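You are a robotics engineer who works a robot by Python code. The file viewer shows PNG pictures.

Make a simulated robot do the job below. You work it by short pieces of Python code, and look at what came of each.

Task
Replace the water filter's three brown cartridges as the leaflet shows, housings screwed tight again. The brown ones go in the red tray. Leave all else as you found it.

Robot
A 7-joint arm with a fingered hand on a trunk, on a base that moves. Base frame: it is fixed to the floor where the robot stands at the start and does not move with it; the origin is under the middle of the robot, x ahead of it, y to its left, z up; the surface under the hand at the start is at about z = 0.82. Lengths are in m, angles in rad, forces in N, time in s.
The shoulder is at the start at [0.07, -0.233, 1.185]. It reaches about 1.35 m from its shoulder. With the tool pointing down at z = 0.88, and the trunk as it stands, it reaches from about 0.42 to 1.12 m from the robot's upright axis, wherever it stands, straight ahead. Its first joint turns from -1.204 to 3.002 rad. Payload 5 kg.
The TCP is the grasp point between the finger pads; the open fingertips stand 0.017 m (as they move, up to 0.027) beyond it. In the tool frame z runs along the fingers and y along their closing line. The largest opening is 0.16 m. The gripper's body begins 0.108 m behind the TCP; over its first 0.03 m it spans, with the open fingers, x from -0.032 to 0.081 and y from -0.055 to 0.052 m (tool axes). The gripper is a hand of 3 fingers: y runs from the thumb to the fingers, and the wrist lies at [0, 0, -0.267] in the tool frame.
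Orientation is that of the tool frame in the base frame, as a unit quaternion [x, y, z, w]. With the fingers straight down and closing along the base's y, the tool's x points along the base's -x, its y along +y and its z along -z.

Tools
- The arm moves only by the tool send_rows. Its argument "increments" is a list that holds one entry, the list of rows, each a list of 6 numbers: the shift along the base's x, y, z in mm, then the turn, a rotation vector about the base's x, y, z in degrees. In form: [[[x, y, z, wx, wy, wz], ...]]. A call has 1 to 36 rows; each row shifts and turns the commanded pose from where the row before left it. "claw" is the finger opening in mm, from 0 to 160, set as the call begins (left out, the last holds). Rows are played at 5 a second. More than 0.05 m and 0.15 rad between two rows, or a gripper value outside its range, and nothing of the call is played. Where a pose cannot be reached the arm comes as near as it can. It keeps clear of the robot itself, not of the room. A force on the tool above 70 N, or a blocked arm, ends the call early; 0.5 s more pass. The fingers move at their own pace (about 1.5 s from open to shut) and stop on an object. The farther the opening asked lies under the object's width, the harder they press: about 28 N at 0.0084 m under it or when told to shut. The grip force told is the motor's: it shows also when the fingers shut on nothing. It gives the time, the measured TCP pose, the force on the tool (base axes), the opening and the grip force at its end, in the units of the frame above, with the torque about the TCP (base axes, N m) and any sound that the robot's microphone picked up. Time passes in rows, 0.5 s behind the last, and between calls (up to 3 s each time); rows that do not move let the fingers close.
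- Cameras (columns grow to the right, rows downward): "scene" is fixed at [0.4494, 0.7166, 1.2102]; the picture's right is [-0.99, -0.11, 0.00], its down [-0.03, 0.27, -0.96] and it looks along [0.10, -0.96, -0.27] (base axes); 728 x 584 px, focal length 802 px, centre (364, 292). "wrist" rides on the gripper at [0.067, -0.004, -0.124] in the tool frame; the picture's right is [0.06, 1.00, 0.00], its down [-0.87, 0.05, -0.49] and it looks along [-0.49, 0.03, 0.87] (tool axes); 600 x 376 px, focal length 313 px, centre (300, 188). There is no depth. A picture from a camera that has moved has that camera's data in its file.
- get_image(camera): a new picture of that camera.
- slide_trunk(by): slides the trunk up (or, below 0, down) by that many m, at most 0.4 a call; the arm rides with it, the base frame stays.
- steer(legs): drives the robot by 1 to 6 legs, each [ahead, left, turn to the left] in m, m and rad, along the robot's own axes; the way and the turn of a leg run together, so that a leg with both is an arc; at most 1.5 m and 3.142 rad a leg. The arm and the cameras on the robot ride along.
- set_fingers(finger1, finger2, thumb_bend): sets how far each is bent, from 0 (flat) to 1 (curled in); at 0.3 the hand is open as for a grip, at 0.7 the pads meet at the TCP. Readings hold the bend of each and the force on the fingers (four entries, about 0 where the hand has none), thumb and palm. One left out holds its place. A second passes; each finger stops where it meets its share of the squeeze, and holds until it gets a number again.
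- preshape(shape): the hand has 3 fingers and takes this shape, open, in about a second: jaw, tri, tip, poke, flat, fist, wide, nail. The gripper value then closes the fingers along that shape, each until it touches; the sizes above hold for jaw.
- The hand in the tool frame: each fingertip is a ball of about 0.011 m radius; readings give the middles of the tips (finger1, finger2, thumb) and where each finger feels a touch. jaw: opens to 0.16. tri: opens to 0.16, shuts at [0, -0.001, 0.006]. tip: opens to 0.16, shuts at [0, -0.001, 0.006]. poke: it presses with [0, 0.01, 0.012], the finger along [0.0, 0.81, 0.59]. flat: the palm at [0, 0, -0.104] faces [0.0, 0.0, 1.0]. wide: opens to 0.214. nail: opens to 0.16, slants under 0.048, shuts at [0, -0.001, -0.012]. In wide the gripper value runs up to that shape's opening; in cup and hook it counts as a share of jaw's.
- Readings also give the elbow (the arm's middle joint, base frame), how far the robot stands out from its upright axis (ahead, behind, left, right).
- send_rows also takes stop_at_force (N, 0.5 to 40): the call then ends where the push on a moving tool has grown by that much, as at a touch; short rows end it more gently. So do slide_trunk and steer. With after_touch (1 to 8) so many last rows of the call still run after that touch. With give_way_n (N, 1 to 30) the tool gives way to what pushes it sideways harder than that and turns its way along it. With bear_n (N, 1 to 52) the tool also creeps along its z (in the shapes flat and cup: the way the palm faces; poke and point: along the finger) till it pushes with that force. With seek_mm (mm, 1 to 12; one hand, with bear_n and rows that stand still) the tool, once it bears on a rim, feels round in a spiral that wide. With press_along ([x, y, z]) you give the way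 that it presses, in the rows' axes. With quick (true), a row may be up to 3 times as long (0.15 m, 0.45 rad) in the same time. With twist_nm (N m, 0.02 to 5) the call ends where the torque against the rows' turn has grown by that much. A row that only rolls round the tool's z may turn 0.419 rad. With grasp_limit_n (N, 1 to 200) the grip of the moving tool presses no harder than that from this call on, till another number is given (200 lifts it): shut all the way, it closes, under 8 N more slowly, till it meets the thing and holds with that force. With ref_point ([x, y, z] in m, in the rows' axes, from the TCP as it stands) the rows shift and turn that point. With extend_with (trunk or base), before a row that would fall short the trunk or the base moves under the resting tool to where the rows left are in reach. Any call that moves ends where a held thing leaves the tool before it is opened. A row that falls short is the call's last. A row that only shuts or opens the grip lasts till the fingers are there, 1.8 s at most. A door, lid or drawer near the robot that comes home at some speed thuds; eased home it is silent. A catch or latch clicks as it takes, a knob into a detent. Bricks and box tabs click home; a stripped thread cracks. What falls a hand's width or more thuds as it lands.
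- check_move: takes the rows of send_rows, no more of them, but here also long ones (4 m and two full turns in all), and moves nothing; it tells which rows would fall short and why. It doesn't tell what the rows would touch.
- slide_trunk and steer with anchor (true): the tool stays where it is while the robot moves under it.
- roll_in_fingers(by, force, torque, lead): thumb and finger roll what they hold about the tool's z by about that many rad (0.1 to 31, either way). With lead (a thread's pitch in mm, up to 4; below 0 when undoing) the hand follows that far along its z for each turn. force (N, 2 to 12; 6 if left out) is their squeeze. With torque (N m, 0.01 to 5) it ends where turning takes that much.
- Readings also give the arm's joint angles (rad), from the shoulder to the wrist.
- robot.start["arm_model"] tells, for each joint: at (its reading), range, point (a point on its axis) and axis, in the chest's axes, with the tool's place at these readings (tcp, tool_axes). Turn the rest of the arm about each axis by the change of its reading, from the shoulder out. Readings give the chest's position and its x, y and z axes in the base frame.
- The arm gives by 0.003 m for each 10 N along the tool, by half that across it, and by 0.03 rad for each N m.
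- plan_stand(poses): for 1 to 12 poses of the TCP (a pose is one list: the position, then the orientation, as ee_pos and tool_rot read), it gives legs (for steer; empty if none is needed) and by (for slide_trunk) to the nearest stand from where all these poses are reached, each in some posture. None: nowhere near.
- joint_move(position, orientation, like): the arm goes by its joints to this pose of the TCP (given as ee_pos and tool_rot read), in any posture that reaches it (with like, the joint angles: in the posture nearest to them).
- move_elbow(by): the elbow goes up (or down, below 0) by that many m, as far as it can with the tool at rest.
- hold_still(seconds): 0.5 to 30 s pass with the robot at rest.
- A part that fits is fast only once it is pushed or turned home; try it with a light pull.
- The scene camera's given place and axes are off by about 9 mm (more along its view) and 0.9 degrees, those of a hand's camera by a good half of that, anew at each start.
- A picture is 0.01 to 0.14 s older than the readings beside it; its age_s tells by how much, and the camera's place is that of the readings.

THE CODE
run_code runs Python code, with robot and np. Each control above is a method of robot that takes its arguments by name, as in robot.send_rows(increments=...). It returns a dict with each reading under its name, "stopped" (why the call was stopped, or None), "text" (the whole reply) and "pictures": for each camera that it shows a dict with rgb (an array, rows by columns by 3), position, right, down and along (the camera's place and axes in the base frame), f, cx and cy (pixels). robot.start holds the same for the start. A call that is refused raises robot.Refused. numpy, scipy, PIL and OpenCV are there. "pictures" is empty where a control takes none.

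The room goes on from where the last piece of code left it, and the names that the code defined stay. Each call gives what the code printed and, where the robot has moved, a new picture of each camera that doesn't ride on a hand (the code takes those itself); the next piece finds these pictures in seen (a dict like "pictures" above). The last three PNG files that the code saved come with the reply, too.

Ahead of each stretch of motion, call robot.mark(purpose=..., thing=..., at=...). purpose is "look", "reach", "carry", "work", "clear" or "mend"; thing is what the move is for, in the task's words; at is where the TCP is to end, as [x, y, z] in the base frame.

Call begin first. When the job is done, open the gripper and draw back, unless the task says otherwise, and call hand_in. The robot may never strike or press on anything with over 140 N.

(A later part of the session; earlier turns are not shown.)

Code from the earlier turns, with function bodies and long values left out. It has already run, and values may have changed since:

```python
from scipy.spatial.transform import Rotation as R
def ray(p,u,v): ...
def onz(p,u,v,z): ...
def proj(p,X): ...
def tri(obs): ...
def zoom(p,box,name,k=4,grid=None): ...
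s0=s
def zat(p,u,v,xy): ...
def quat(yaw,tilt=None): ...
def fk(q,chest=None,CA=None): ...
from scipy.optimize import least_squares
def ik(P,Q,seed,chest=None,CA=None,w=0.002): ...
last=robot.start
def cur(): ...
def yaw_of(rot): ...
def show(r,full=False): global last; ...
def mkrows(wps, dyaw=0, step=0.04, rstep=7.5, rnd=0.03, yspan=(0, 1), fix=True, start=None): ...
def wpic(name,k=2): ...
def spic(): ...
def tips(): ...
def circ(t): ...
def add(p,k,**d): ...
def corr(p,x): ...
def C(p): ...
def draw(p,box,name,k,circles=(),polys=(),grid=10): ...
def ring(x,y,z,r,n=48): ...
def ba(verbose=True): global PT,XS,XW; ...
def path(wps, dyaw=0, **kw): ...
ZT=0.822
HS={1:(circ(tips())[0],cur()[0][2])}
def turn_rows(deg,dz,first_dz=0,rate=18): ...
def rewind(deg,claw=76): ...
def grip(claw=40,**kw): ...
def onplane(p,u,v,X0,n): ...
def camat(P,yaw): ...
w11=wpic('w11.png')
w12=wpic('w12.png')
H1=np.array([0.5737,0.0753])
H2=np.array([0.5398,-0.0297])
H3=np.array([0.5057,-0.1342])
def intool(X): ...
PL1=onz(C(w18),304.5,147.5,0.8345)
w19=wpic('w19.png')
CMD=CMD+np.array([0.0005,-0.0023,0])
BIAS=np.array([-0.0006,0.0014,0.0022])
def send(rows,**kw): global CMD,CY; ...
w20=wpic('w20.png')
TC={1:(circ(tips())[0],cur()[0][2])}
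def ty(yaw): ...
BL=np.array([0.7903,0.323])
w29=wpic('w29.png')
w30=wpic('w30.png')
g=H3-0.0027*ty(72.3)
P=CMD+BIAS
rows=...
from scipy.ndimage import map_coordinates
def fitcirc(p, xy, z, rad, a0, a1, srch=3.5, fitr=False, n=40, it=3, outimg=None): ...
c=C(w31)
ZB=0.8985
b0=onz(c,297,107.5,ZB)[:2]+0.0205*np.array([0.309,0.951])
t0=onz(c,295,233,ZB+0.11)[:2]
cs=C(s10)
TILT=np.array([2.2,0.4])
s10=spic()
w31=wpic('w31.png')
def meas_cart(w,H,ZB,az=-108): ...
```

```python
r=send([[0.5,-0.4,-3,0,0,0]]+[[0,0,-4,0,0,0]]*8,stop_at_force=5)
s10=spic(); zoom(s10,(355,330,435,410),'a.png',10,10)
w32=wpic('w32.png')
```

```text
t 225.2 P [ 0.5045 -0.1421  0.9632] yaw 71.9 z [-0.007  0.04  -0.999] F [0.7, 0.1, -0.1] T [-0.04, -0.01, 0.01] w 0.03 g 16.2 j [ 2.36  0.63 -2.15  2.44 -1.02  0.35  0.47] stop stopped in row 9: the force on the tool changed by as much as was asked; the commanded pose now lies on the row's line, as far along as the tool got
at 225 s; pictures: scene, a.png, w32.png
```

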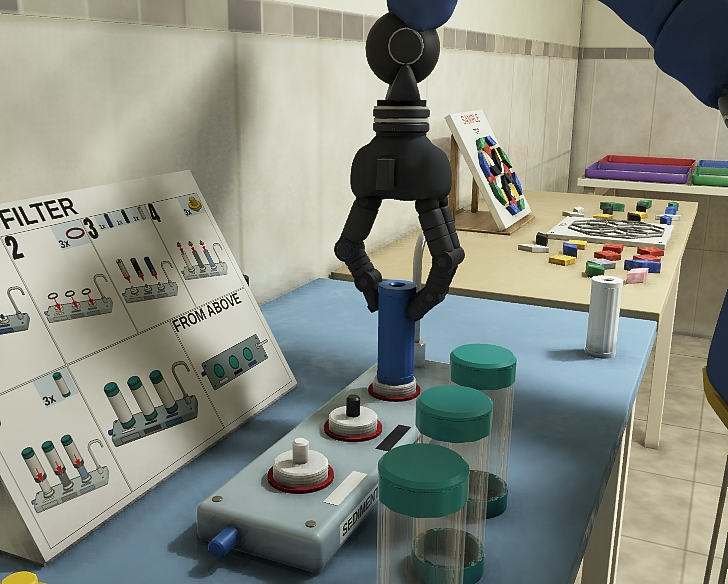

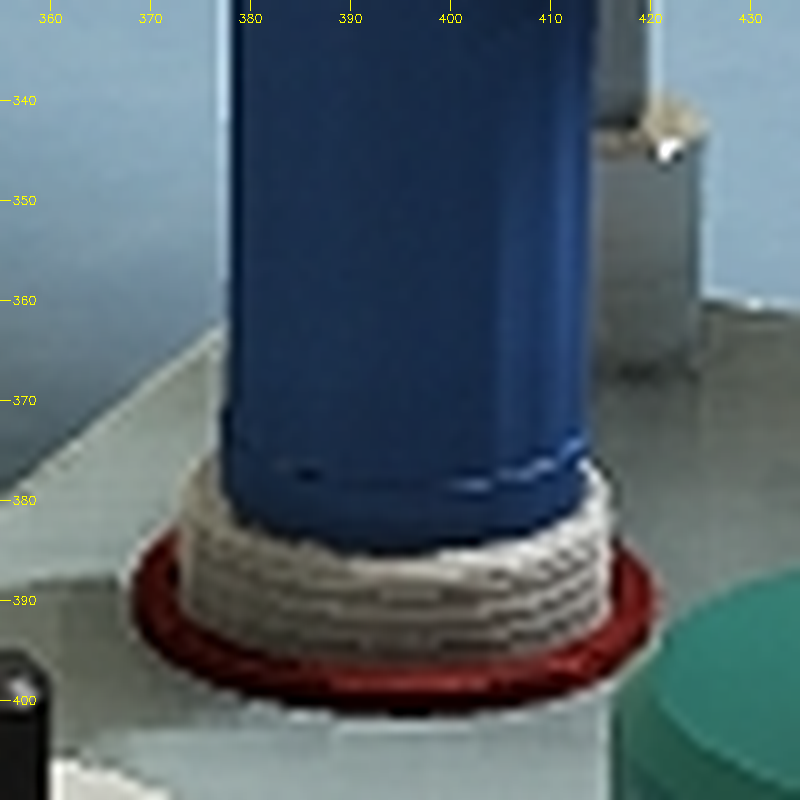

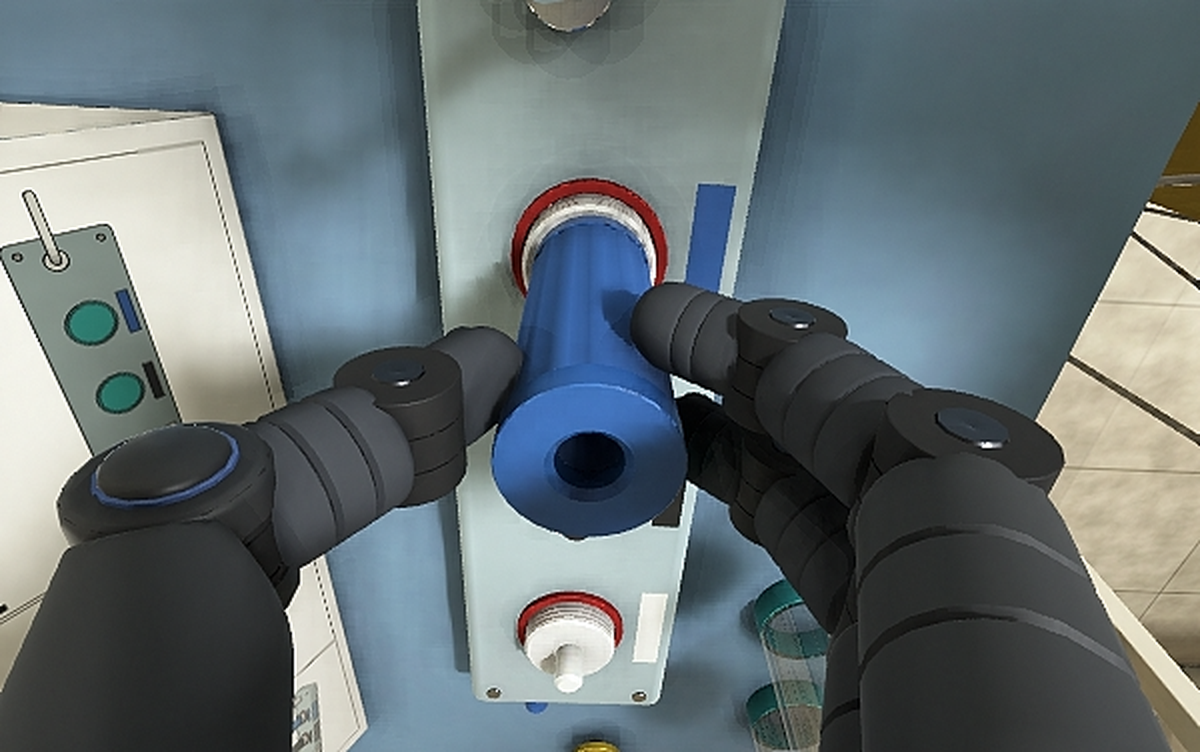

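```python
nl=np.array([0.303,0.953,0]); print('leaflet top',onplane(C(s0),190,170,PT['F2'],nl))
print('black',tri([(C(w11),313.5,371),(C(s0),236,277)]), onz(C(w11),313.5,371,0.932), onz(C(w12),347,307,ZT))
BK=np.array([0.7445,-0.3335])
def tx(yaw): return -np.array([np.cos(np.radians(yaw)),np.sin(np.radians(yaw))])
robot.mark(purpose='clear',thing='blue membrane cartridge',at=[0.505,-0.142,1.01])
r=send([[0]*6,[0,0,14,0,0,0],[0,0,35,-TILT[0],-TILT[1],0]],claw=60)
g=BK-0.0027*ty(72)-0.001*tx(72)
robot.mark(purpose='reach',thing='black carbon cartridge',at=[g[0],g[1],0.913])
P=CMD+BIAS
rows=path([[P[0],P[1],1.055],[0.60,-0.288,1.055],[g[0],g[1],1.0],[g[0],g[1],0.965]],step=0.04,rnd=0.035)
print(robot.check_move(increments=[rows.tolist()])['text'].split('\n')[0])
r=send(rows)
w33=wpic('w33.png')
```

```text
leaflet top [ 0.7729532  -0.25763331  1.08712069]
black (array([ 0.73972161, -0.32843815,  0.93419716]), [array([-0.2, -0.5]), array([-0.3, -0.4])]) [ 0.74327823 -0.33176538  0.932     ] [ 0.73059496 -0.31641919  0.822     ]
t 227.8 P [ 0.5038 -0.1418  1.0132] yaw 71.9 z [-0.004  0.002 -1.   ] F [1.0, 0.8, 0.0] T [-0.01, 0.01, 0.01] w 0.0598 g 0.0 j [ 2.44  0.61 -2.11  2.42 -1.06  0.47  0.48] stop None
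   meas-cmd mm [-0.3  2.9  3.2]
every row is in reach
t 231.1 P [ 0.7476 -0.3333  0.9653] yaw 72.0 z [-0.004  0.002 -1.   ] F [0.1, 1.3, -0.4] T [-0.06, 0.0, 0.08] w 0.0598 g 0.1 j [ 2.28  0.73 -2.33  1.86 -1.2   0.42 -0.25] stop None
   meas-cmd mm [-0.4  1.5  2.5]
at 231 s; pictures: scene, w33.png
```

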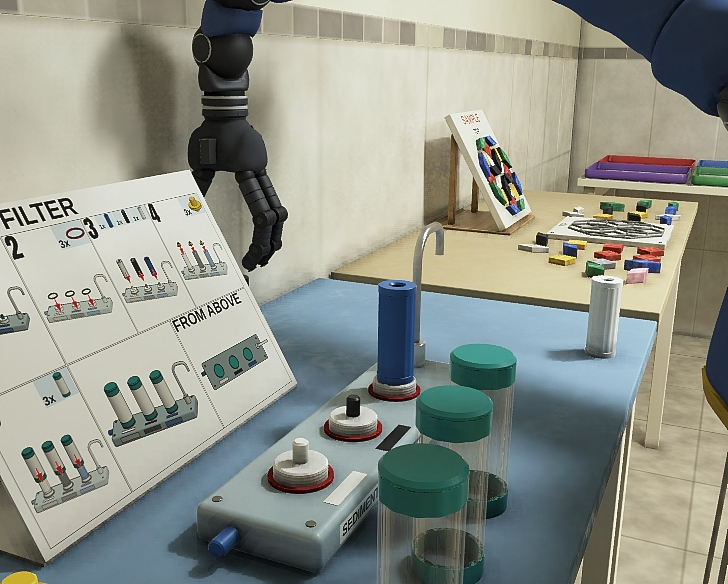

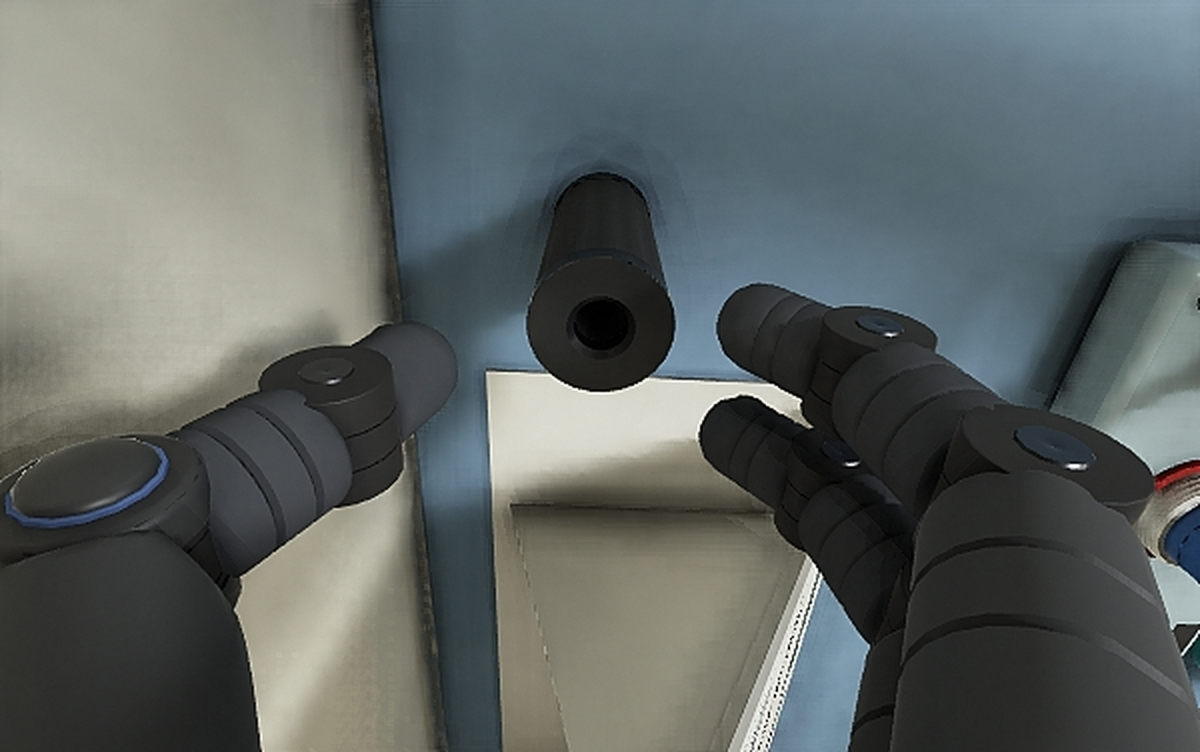

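```python
def rel(w,X,yaw):
    # place of X in the tool's x,y, from the picture's own camera pose
    rot=R.from_quat(quat(yaw));A=np.array([w['right'],w['down'],w['along']]).T
    Acam=np.array([[0.0624,0.998,0],[-0.87,0.054,-0.49],[-0.489,0.031,0.8717]]).T
    Rt=A@np.linalg.inv(Acam);Pt=np.array(w['position'])-Rt@np.array([0.067,-0.004,-0.124])
    return (Rt.T@(np.array(X)-Pt)*1000).round(1)
for w,xy,z,yaw,nm in [(w29,BL,0.9325,30,'blue before'),(w30,BL,0.9325,30,'blue held'),(w19,H1,0.9825,72,'c1 before'),(w33,BK,0.9325,72,'black')]:
    f=fitcirc(w,xy,z,0.0205,0,360,srch=6,fitr=True); print(nm,f,rel(w,np.r_[f[0],z],yaw))
f=fitcirc(w20,H1+[-0.002,0],1.048,0.0205,0,360,srch=6,fitr=True); print('c1 held',f,rel(w20,np.r_[f[0],1.048],72))
```

```text
blue before (array([0.7922, 0.3233]), np.float64(0.0205), 0.00015) [ -1.9   2.5 -19.7]
blue held (array([0.7926, 0.3227]), np.float64(0.0208), 0.00013) [ -1.8   1.6 -19.8]
c1 before (array([0.5747, 0.074 ]), np.float64(0.0208), 0.00013) [ -0.7  -0.  -19.2]
black (array([ 0.7442, -0.3319]), np.float64(0.0205), 0.00013) [ 1.7  3.6 32.4]
c1 held (array([0.5707, 0.0753]), np.float64(0.0207), 0.00016) [ -0.5   2.5 -20.3]
at 231 s; pictures: none, as the robot has not moved
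```

```python
d=1.0*tx(72)+1.3*ty(72)
r=send([[d[0]/2,d[1]/2,-14,0,0,0],[d[0]/2,d[1]/2,-24,0,0,0],[0,0,-14,0,0,0]])
r=send([[0]*6,[0]*6,[0]*6],claw=20); print(last['fingertips'],last['finger forces'],circ(tips()))
w34=wpic('w34.png')
f=fitcirc(w34,BK,0.9325,0.0205,0,360,srch=6,fitr=True); print(f,rel(w34,np.r_[f[0],0.9325],72))
```

```text
t 232.2 P [ 0.7469 -0.335   0.9132] yaw 71.9 z [-0.004  0.002 -1.   ] F [-0.3, -0.1, -0.5] T [0.03, 0.0, 0.02] w 0.0598 g 0.2 j [ 2.19  0.76 -2.28  1.87 -1.2   0.34 -0.25] stop None
   meas-cmd mm [0.5 0.3 2.4]
t 233.8 P [ 0.7469 -0.3351  0.9128] yaw 71.9 z [-0.004  0.002 -1.   ] F [-0.7, 0.9, -0.2] T [0.0, 0.01, 0.0] w 0.0311 g 11.4 j [ 2.18  0.76 -2.28  1.87 -1.2   0.34 -0.25] stop None
   meas-cmd mm [0.5 0.2 2. ]
[[0.0147, 0.0239, 0.0063], [-0.0147, 0.0272, 0.0064], [-0.0002, -0.028, 0.0039]] [4.1, 5.5, 0.0, 0.0, 9.2, 0.1] (array([ 0.74695764, -0.33219306]), np.float64(0.028947723676404188))
(array([ 0.7451, -0.3334]), np.float64(0.0205), 0.00011) [ -0.1   1.3 -18.2]
at 234 s; pictures: scene, w34.png
```

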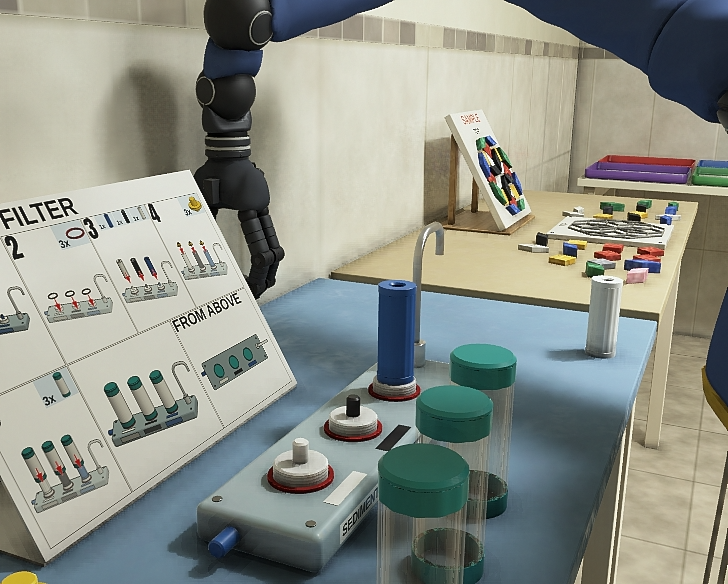

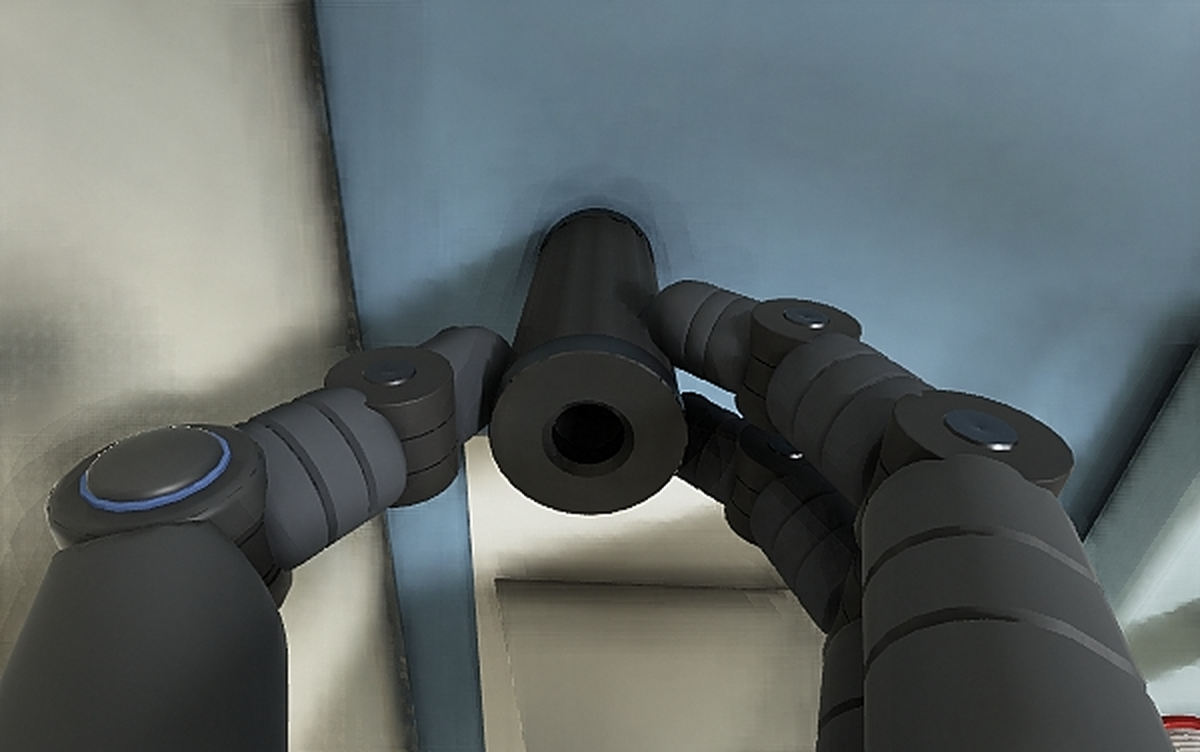

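```python
g=H2+np.array([0.0008,0])-0.0018*ty(72)+0.001*tx(72)
robot.mark(purpose='carry',thing='black carbon cartridge',at=[g[0],g[1],0.963])
P=CMD+BIAS
rows=path([[P[0],P[1],0.97],[0.595,-0.286,1.085],[0.575,-0.14,1.085],[g[0],g[1],1.07],[g[0],g[1],0.991]],step=0.04,rnd=0.04)
print(robot.check_move(increments=[rows.tolist()])['text'].split('\n')[0])
r=send(rows)
s10=spic(); zoom(s10,(313,365,393,445),'a.png',10,10)
w35=wpic('w35.png')
rg,ft,tp=meas_cart(w35,H2,cur()[0][2]-0.091);print(last['fingertips'])
```

```text
every row is in reach
t 237.5 P [ 0.5425 -0.0306  0.9928] yaw 71.9 z [-0.003  0.    -1.   ] F [0.2, 0.3, -1.1] T [-0.02, 0.03, 0.03] w 0.0317 g 16.0 j [ 2.27  0.42 -1.96  2.27 -1.1   0.43  0.57] stop None
   meas-cmd mm [-0.1  2.   4. ]
ring (array([ 0.539 , -0.0305]), 0.0295, 0.00013) foot (array([ 0.5396, -0.0296]), 0.0205, 7e-05) top (array([ 0.5402, -0.0296]), np.float64(0.0203), 0.0002) off [0.6 0.9] lean [0.6 0. ]
[[0.0147, 0.0239, 0.0063], [-0.0144, 0.0261, 0.0059], [-0.0002, -0.028, 0.0039]]
at 237 s; pictures: scene, a.png, w35.png, b.png
```

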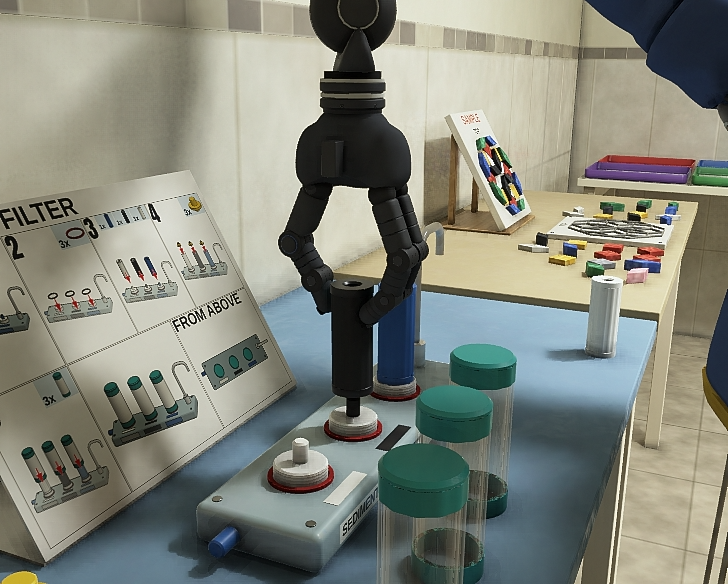

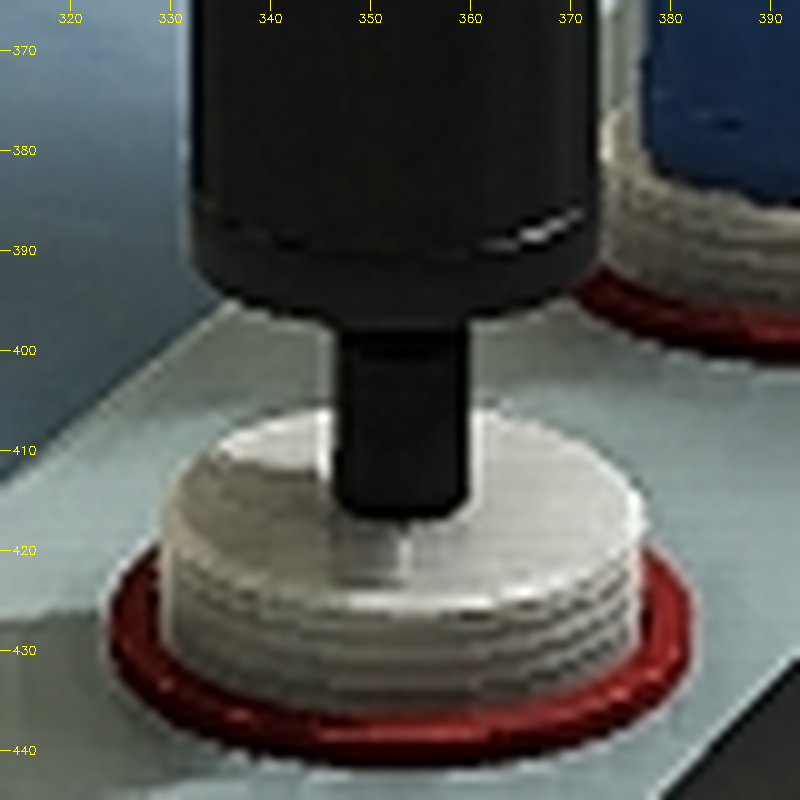

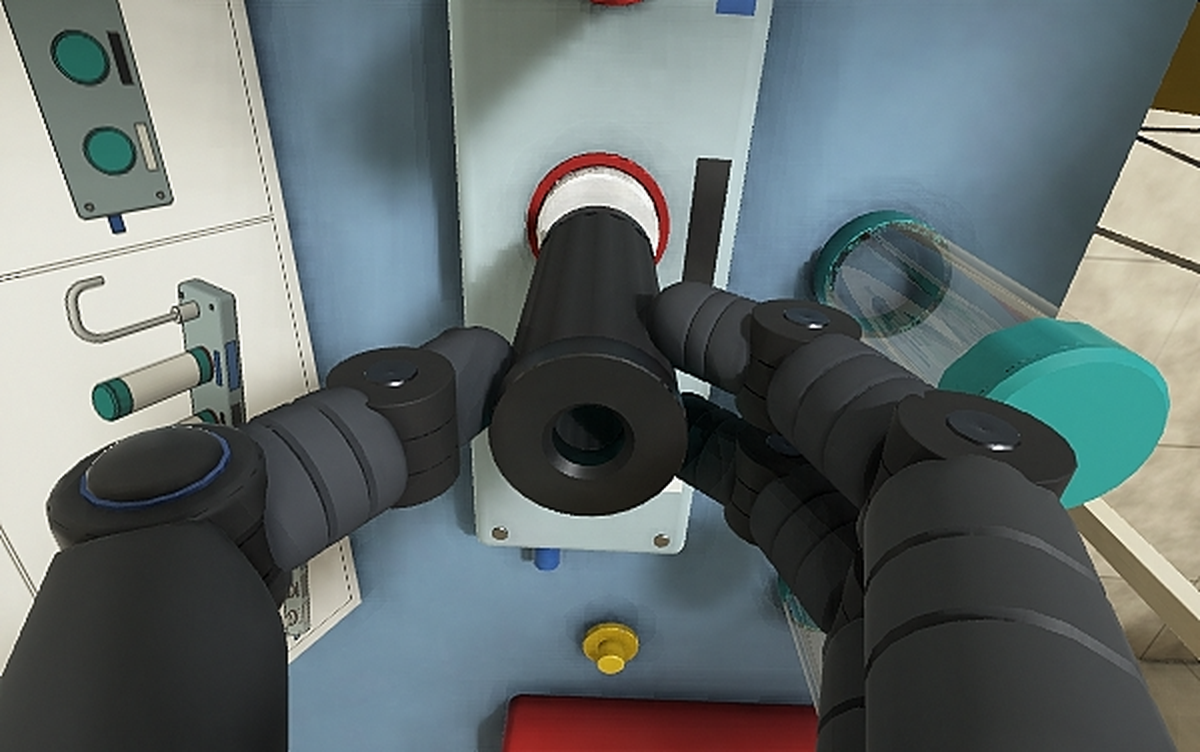

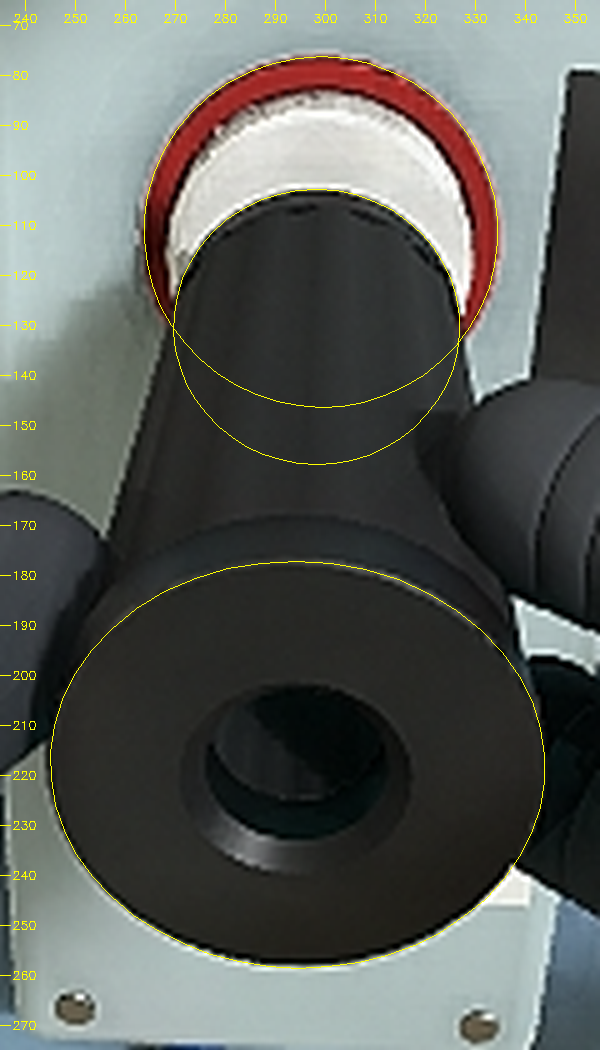

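```python
r=send([[-0.6,-0.9,-3,0,0,0]]+[[0,0,-4,0,0,0]]*8,stop_at_force=5)
s10=spic(); zoom(s10,(313,365,393,445),'a.png',10,10)
print('white',onz(C(s0),600.3,352.3,ZT),onz(C(s0),607.3,280,0.9325))
WH=np.array([0.233,-0.395])
poses=[[*WH,0.91,*quat(40)],[*WH,1.03,*quat(40)],[*H1,1.16,*quat(72)],[*H3,0.99,*quat(72)],[*H3,1.16,*quat(72)],[*HS[3][0],0.955,*quat(72)],[*HS[1][0],0.955,*quat(72)],[*TC[3][0],0.955,*quat(72)],[*TC[2][0],0.955,*quat(72)],[*PL1[:2],0.85,*quat(72)],[*HS[2][0],1.16,*quat(72)]]
print(robot.plan_stand(poses=poses)['text'])
qn=np.array(last['joint angles'])
for bx,by,bh in [(-0.08,0.22,0),(-0.12,0.15,0),(-0.15,0.12,0),(-0.2,0.05,0),(-0.12,0.1,0.3),(-0.1,0.0,0.5),(-0.1,0.0,-0.5),(-0.13,0.18,0)]:
    CA=R.from_euler('z',bh).as_matrix()
    out=[]
    for ps in poses:
        q,e=ik(np.array(ps[:3]),ps[3:],qn,chest=[bx,by,1.184],CA=CA,w=0.0005); out.append((round(e*1000),round(q[3],2)))
    print(bx,by,bh,out)
```

```text
t 239.7 P [ 0.5422 -0.0317  0.9648] yaw 71.9 z [-0.004  0.002 -1.   ] F [-0.7, -1.0, 1.2] T [0.01, 0.04, -0.01] w 0.0317 g 16.0 j [ 2.22  0.42 -1.98  2.28 -1.1   0.38  0.57] stop stopped in row 9: the force on the tool changed by as much as was asked; the commanded pose now lies on the row's line, as far along as the tool got
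white [ 0.23107156 -0.40215956  0.822     ] [ 0.23346712 -0.38668315  0.9325    ]
legs: [[-0.15, 0.15, 0.0]]
by: 0.0
-0.08 0.22 0 [(191, np.float64(2.41)), (218, np.float64(2.51)), (0, np.float64(1.95)), (0, np.float64(2.2)), (0, np.float64(2.08)), (0, np.float64(2.45)), (0, np.float64(2.21)), (0, np.float64(1.73)), (0, np.float64(1.58)), (0, np.float64(1.87)), (0, np.float64(2.21))]
-0.12 0.15 0 [(118, np.float64(2.5)), (140, np.float64(2.51)), (0, np.float64(1.82)), (0, np.float64(2.14)), (0, np.float64(2.01)), (0, np.float64(2.34)), (0, np.float64(2.04)), (0, np.float64(1.51)), (0, np.float64(1.35)), (0, np.float64(1.69)), (0, np.float64(2.07))]
-0.15 0.12 0 [(79, np.float64(2.47)), (102, np.float64(2.51)), (0, np.float64(1.72)), (0, np.float64(2.07)), (0, np.float64(1.95)), (0, np.float64(2.25)), (0, np.float64(1.94)), (0, np.float64(1.37)), (0, np.float64(1.2)), (0, np.float64(1.57)), (0, np.float64(1.98))]
-0.2 0.05 0 [(0, np.float64(2.47)), (21, np.float64(2.45)), (0, np.float64(1.52)), (0, np.float64(1.95)), (0, np.float64(1.82)), (0, np.float64(2.09)), (0, np.float64(1.72)), (0, np.float64(1.06)), (2, np.float64(0.68)), (0, np.float64(1.32)), (0, np.float64(1.79))]
-0.12 0.1 0.3 [(230, np.float64(2.51)), (257, np.float64(2.51)), (0, np.float64(1.95)), (0, np.float64(2.29)), (0, np.float64(2.17)), (0, np.float64(2.47)), (0, np.float64(2.14)), (0, np.float64(1.62)), (0, np.float64(1.49)), (0, np.float64(1.82)), (0, np.float64(2.18))]
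-0.1 0.0 0.5 [(255, np.float64(2.51)), (281, np.float64(2.51)), (0, np.float64(2.02)), (0, np.float64(2.43)), (14, np.float64(2.28)), (1, np.float64(2.51)), (0, np.float64(2.13)), (0, np.float64(1.6)), (0, np.float64(1.49)), (0, np.float64(1.84)), (0, np.float64(2.19))]
-0.1 0.0 -0.5 [(0, np.float64(2.49)), (0, np.float64(2.46)), (0, np.float64(1.43)), (0, np.float64(1.9)), (0, np.float64(1.78)), (0, np.float64(2.0)), (38, np.float64(1.68)), (161, np.float64(1.51)), (162, np.float64(1.39)), (77, np.float64(1.39)), (0, np.float64(1.7))]
-0.13 0.18 0 [(135, np.float64(2.38)), (163, np.float64(2.51)), (0, np.float64(1.81)), (0, np.float64(2.1)), (0, np.float64(1.98)), (0, np.float64(2.33)), (0, np.float64(2.06)), (0, np.float64(1.54)), (0, np.float64(1.38)), (0, np.float64(1.7)), (0, np.float64(2.08))]
at 240 s; pictures: scene, a.png
```

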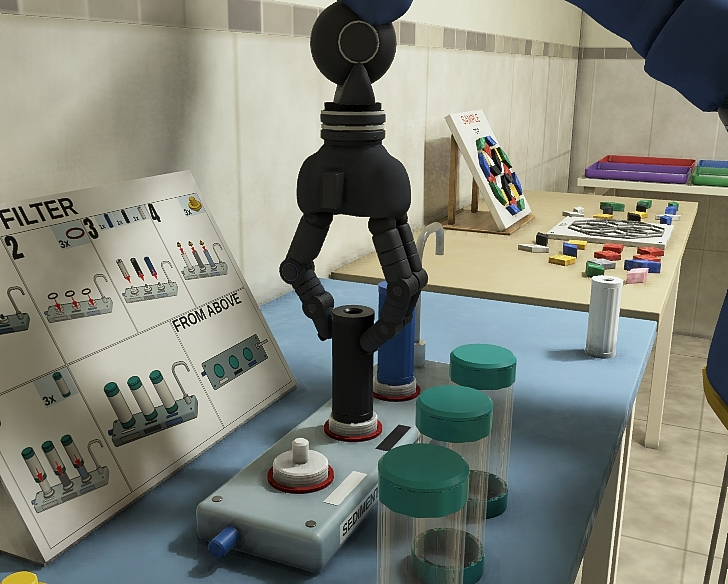

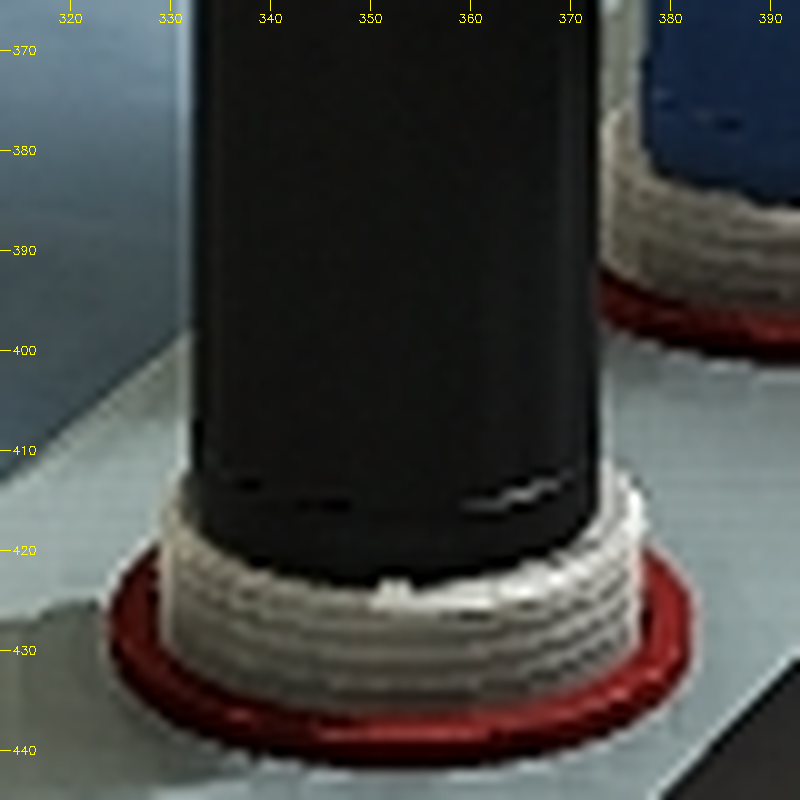

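```python
def track(pts,yaws,q,chest,CA=np.eye(3),n=8):
    worst=0
    for i in range(1,len(pts)):
        for t in np.linspace(0,1,n+1)[1:]:
            P=np.array(pts[i-1])*(1-t)+np.array(pts[i])*t
            q,e=ik(P,quat(yaws[i-1]*(1-t)+yaws[i]*t),q,chest=chest,CA=CA,w=0.002); worst=max(worst,e)
    return q,worst
for bx,by,bh in [(-0.15,0.15,0),(-0.08,0.22,0),(-0.2,0.15,0),(-0.22,0.1,0),(-0.2,0.2,0),(-0.15,0.25,0),(-0.25,0.15,0),(-0.15,0.2,-0.2)]:
    CA=R.from_euler('z',bh).as_matrix();ch=[bx,by,1.184]
    st=[H2[0]+bx,H2[1]+by,1.08]
    q,e0=ik(np.array(st),quat(72),qn,ch,CA)
    q1,e1_=track([st,[*WH,1.06],[*WH,0.91]],[72,40,40],q,ch,CA)
    q2,e2_=track([st,[*TC[3][0],1.02],[*TC[3][0],0.95],[*TC[2][0],0.95]],[72,72,72,72],q,ch,CA)
    print(bx,by,bh,'white',round(e1_*1000),q1.round(2),'tray',round(e2_*1000),q2.round(2))
```

```text
-0.15 0.15 0 white 133 [ 2.55  1.32 -2.57  2.41 -1.47  0.14  0.28] tray 0 [ 2.04 -0.14 -2.1   1.26 -1.13  0.62  0.16]
-0.08 0.22 0 white 221 [ 2.44  1.34 -2.57  2.41 -1.47  0.07  0.27] tray 0 [ 2.08  0.03 -2.05  1.59 -1.1   0.51  0.29]
-0.2 0.15 0 white 113 [ 2.57  1.34 -2.57  2.3  -1.47  0.15  0.16] tray 0 [ 2.   -0.19 -2.15  1.08 -1.17  0.68  0.03]
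-0.22 0.1 0 white 61 [ 2.62  1.33 -2.57  2.36 -1.47  0.18  0.22] tray 0 [ 1.97 -0.33 -2.22  0.86 -1.19  0.79 -0.04]
-0.2 0.2 0 white 154 [ 2.53  1.38 -2.57  2.18 -1.47  0.13  0.02] tray 0 [ 2.01 -0.1  -2.14  1.18 -1.16  0.64  0.03]
-0.15 0.25 0 white 222 [ 2.47  1.43 -2.57  2.11 -1.47  0.08 -0.07] tray 0 [ 2.05  0.03 -2.1   1.43 -1.13  0.55  0.13]
-0.25 0.15 0 white 86 [ 2.58  1.34 -2.57  2.21 -1.47  0.17  0.07] tray 0 [ 1.95 -0.28 -2.24  0.85 -1.2   0.79 -0.11]
-0.15 0.2 -0.2 white 51 [ 2.61  1.33 -2.57  2.27 -1.47  0.19 -0.07] tray 0 [ 2.05 -0.3  -2.07  1.19 -1.12  0.66  0.06]
at 240 s; pictures: none, as the robot has not moved
```

```python
ch=[-0.276,0,1.184];st=[H2[0]-0.28,H2[1],1.06]
q,e0=ik(np.array(st),quat(72),qn,ch,np.eye(3))
print(track([st,[*WH,1.0],[*WH,0.91],[*WH,1.0],[0.295,0.075,1.09]],[72,72,72,72,72],q,ch))
print(track([st,[*WH,1.0],[*WH,0.91]],[72,72,72],q,ch))
robot.mark(purpose='clear',thing='black carbon cartridge',at=[0.542,-0.031,1.04])
r=send([[0]*6,[0,0,14,0,0,0],[0,0,38,0,0,0],[0,0,22,0,0,0]],claw=60)
robot.mark(purpose='reach',thing='white sediment cartridge',at=[WH[0],WH[1],0.913])
Pb=cur()[0]; b0=last['robot x, y, heading']
r=show(robot.steer(legs=[[-0.28,0,0]]),True)
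print(cur()[0]-Pb)
```

```text
(array([ 2.32613398,  0.2619472 , -1.87992901,  2.03022843, -1.14021735,
        0.61114674,  0.5316594 ]), np.float64(2.2935227790452903e-06))
(array([ 2.3607639 ,  1.15633406, -2.3180322 ,  2.36182276, -1.3614025 ,
        0.20642946, -0.14444955]), np.float64(2.194568589219913e-06))
t 241.8 P [ 0.5422 -0.0325  1.0384] yaw 71.9 z [-0.002  0.003 -1.   ] F [0.0, -0.3, 0.3] T [0.03, 0.01, 0.01] w 0.0603 g 0.1 j [ 2.32  0.44 -1.92  2.25 -1.13  0.52  0.55] stop None
   meas-cmd mm [0.2 1.  1.8]
time_s: 244.4
ee_pos: [0.2645, -0.033, 1.0379]
tool_rot: [-0.587, 0.81, 0.002, -0.001]
wrist_force: [-0.3, -0.4, -0.8]
wrist_torque: [-0.02, 0.0, 0.0]
grip_width: 0.0603
gripper_force: 0.0
shape: jaw
bend: [0.55, 0.55, 0.55]
finger forces: [0.0, 0.0, 0.1, 0.0, 0.0, 0.0]
fingertips: [[0.0151, 0.0405, 0.0068], [-0.0145, 0.0399, 0.0056], [-0.0007, -0.0423, 0.0038]]
joint angles: [2.321, 0.44, -1.922, 2.248, -1.134, 0.517, 0.545]
elbow: [0.1853, -0.4422, 1.5306]
trunk travel left (down, up): [-0.571, 0.369]
robot x, y, heading: [-0.281, -0.0007, -0.001]
stands out: [0.63, 0.28, 0.28, 0.532]
chest position: [-0.2716, -0.0035, 1.1802]
chest axes: [[1.0, -0.0013, -0.0039], [0.0013, 1.0, 0.0028], [0.0039, -0.0028, 1.0]]
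[-0.2777 -0.0005 -0.0005]
at 244 s; pictures: scene
```

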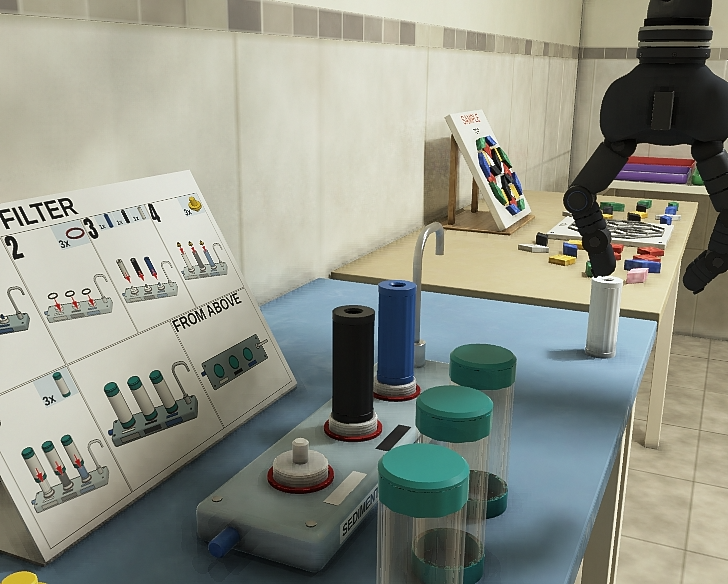

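```python
CMD=cur()[0]-BIAS
g=WH-0.0023*ty(72)-0.0007*tx(72)
rows=path([[g[0],g[1],1.01],[g[0],g[1],0.968]],step=0.045,rnd=0.04)
print(robot.check_move(increments=[rows.tolist()+[[0,0,-28,0,0,0]]*2])['text'].split('\n')[0])
r=send(rows)
w36=wpic('w36.png')
```

```text
every row is in reach
t 246.8 P [ 0.2352 -0.3937  0.9683] yaw 71.9 z [-0.004  0.002 -1.   ] F [-0.1, 0.5, 0.7] T [0.03, 0.0, 0.01] w 0.0603 g 0.1 j [ 2.47  1.14 -2.27  2.37 -1.43  0.34 -0.13] stop None
   meas-cmd mm [-0.8  2.7  2.5]
at 247 s; pictures: scene, w36.png
```

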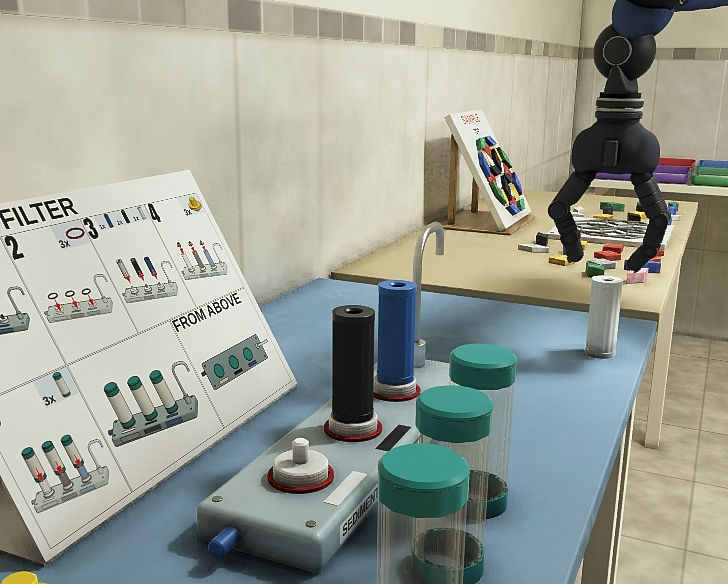

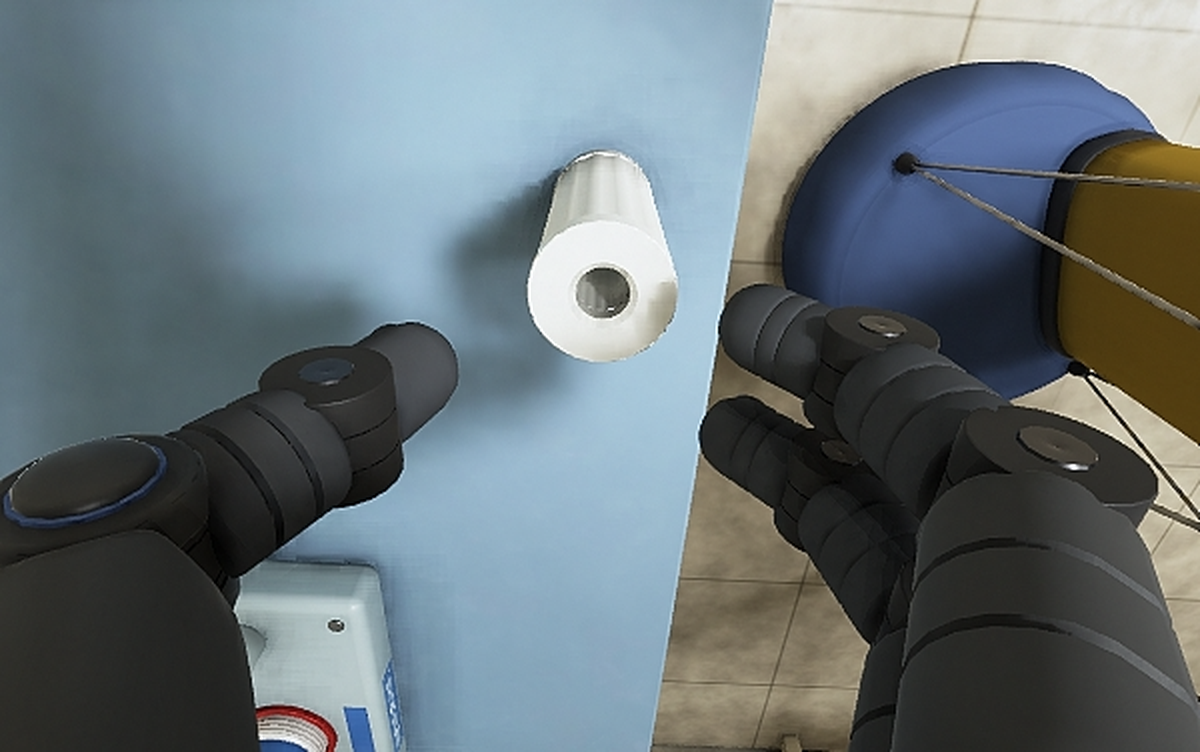

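```python
w0_=onz(C(w36),301.5,146.5,0.9325)[:2]
f=fitcirc(w36,w0_,0.9325,0.0205,0,360,srch=4,fitr=True); rr=rel(w36,np.r_[f[0],0.9325],72); print(f,rr)
# the fitted radius checks the height: 0.0205 is true
d=(rr[0]-1.5)*tx(72)+(rr[1]-2.3)*ty(72); print(d)
r=send([[d[0]*.6,d[1]*.6,-10,0,0,0],[d[0]*.4,d[1]*.4,-25,0,0,0],[0,0,-20,0,0,0]])
w37=wpic('w37.png')
f=fitcirc(w37,f[0],0.9325,0.0205,0,360,srch=6,fitr=True); print(f,rel(w37,np.r_[f[0],0.9325],72))
```

```text
(array([ 0.2284, -0.4018]), np.float64(0.0206), 0.00015) [10.1  3.5 35.7]
[-3.79881397 -7.80826565]
t 247.8 P [ 0.2317 -0.4038  0.9131] yaw 71.9 z [-0.003  0.    -1.   ] F [-0.4, 0.2, 0.6] T [0.02, 0.0, -0.01] w 0.0603 g 0.1 j [ 2.39  1.17 -2.31  2.38 -1.39  0.23 -0.13] stop None
   meas-cmd mm [-0.5  0.5  2.3]
(array([ 0.2294, -0.403 ]), np.float64(0.0204), 8e-05) [  1.6   2.2 -19.5]
at 248 s; pictures: scene, w37.png
```

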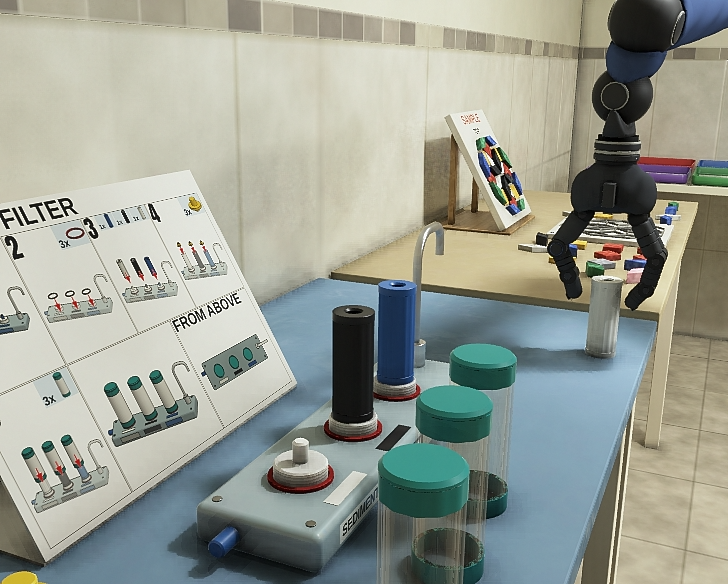

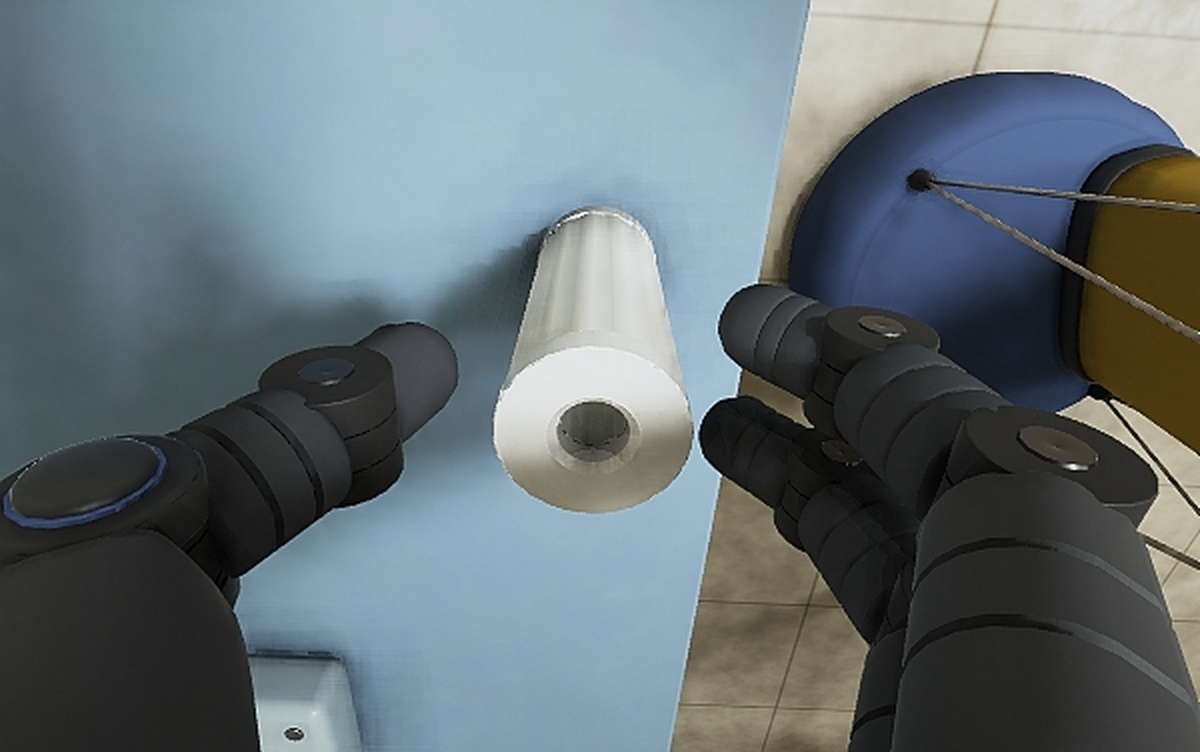

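```python
r=send([[0]*6,[0]*6,[0]*6],claw=20); print(last['fingertips'],last['finger forces'],circ(tips()))
g=H1-0.002*ty(72)-0.001*tx(72)
robot.mark(purpose='carry',thing='white sediment cartridge',at=[g[0],g[1],0.963])
P=CMD+BIAS
rows=path([[P[0],P[1],0.97],[0.30,-0.20,1.09],[g[0]-0.22,g[1]-0.06,1.095]],step=0.045,rnd=0.045)
print(robot.check_move(increments=[rows.tolist()])['text'].split('\n')[0])
r=send(rows)
r=show(robot.steer(legs=[[0.22,0.06,0]])); print(last['robot x, y, heading'])
CMD=cur()[0]-BIAS
r=send(path([[g[0],g[1],1.04],[g[0],g[1],0.991]],step=0.03))
s10=spic(); zoom(s10,(260,415,340,495),'a.png',10,10)
w38=wpic('w38.png')
rg,ft,tp=meas_cart(w38,H1,cur()[0][2]-0.091);print(last['fingertips'])
```

```text
t 249.1 P [ 0.2318 -0.4039  0.913 ] yaw 71.9 z [-0.004  0.002 -1.   ] F [-0.4, -0.5, 0.1] T [-0.03, 0.0, 0.02] w 0.0316 g 11.2 j [ 2.39  1.17 -2.31  2.38 -1.39  0.22 -0.13] stop None
   meas-cmd mm [-0.4  0.4  2.2]
[[0.0151, 0.0249, 0.006], [-0.0153, 0.0281, 0.0052], [0.0002, -0.0259, 0.0034]] [3.3, 6.0, 0.2, 0.1, 9.7, 0.0] (array([ 0.23021067, -0.40061532]), np.float64(0.028557678085631432))
every row is in reach
t 252.2 P [0.3568 0.0172 1.0961] yaw 71.9 z [-0.003  0.    -1.   ] F [-0.1, 0.6, -1.0] T [-0.01, -0.01, 0.01] w 0.0311 g 16.4 j [ 2.37  0.32 -1.98  1.97 -1.16  0.64  0.37] stop None
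   meas-cmd mm [0.3 3.  3.3]
t 254.0 P [0.5781 0.0759 1.0959] yaw 71.9 z [-0.002 -0.001 -1.   ] F [-0.1, 1.0, -0.8] T [0.01, 0.04, 0.02] w 0.031 g 16.3 j [ 2.37  0.32 -1.97  1.97 -1.15  0.64  0.38] stop None
[-0.0551, 0.0585, -0.007]
t 256.1 P [0.5737 0.0754 0.9931] yaw 71.9 z [-0.003  0.    -1.   ] F [0.3, 0.9, -0.9] T [-0.01, 0.03, 0.0] w 0.031 g 16.1 j [ 2.24  0.31 -2.02  2.03 -1.09  0.47  0.44] stop None
   meas-cmd mm [-2.8  1.2  4.3]
ring (array([0.5746, 0.0742]), 0.0295, 0.00015) foot (array([0.5746, 0.0778]), 0.0205, 0.00013) top (array([0.5734, 0.0758]), np.float64(0.0206), 7e-05) off [0.  3.6] lean [-1.2 -2. ]
[[0.0147, 0.0243, 0.006], [-0.0152, 0.0265, 0.0065], [0.0002, -0.0259, 0.0034]]
at 256 s; pictures: scene, a.png, w38.png, b.png
```

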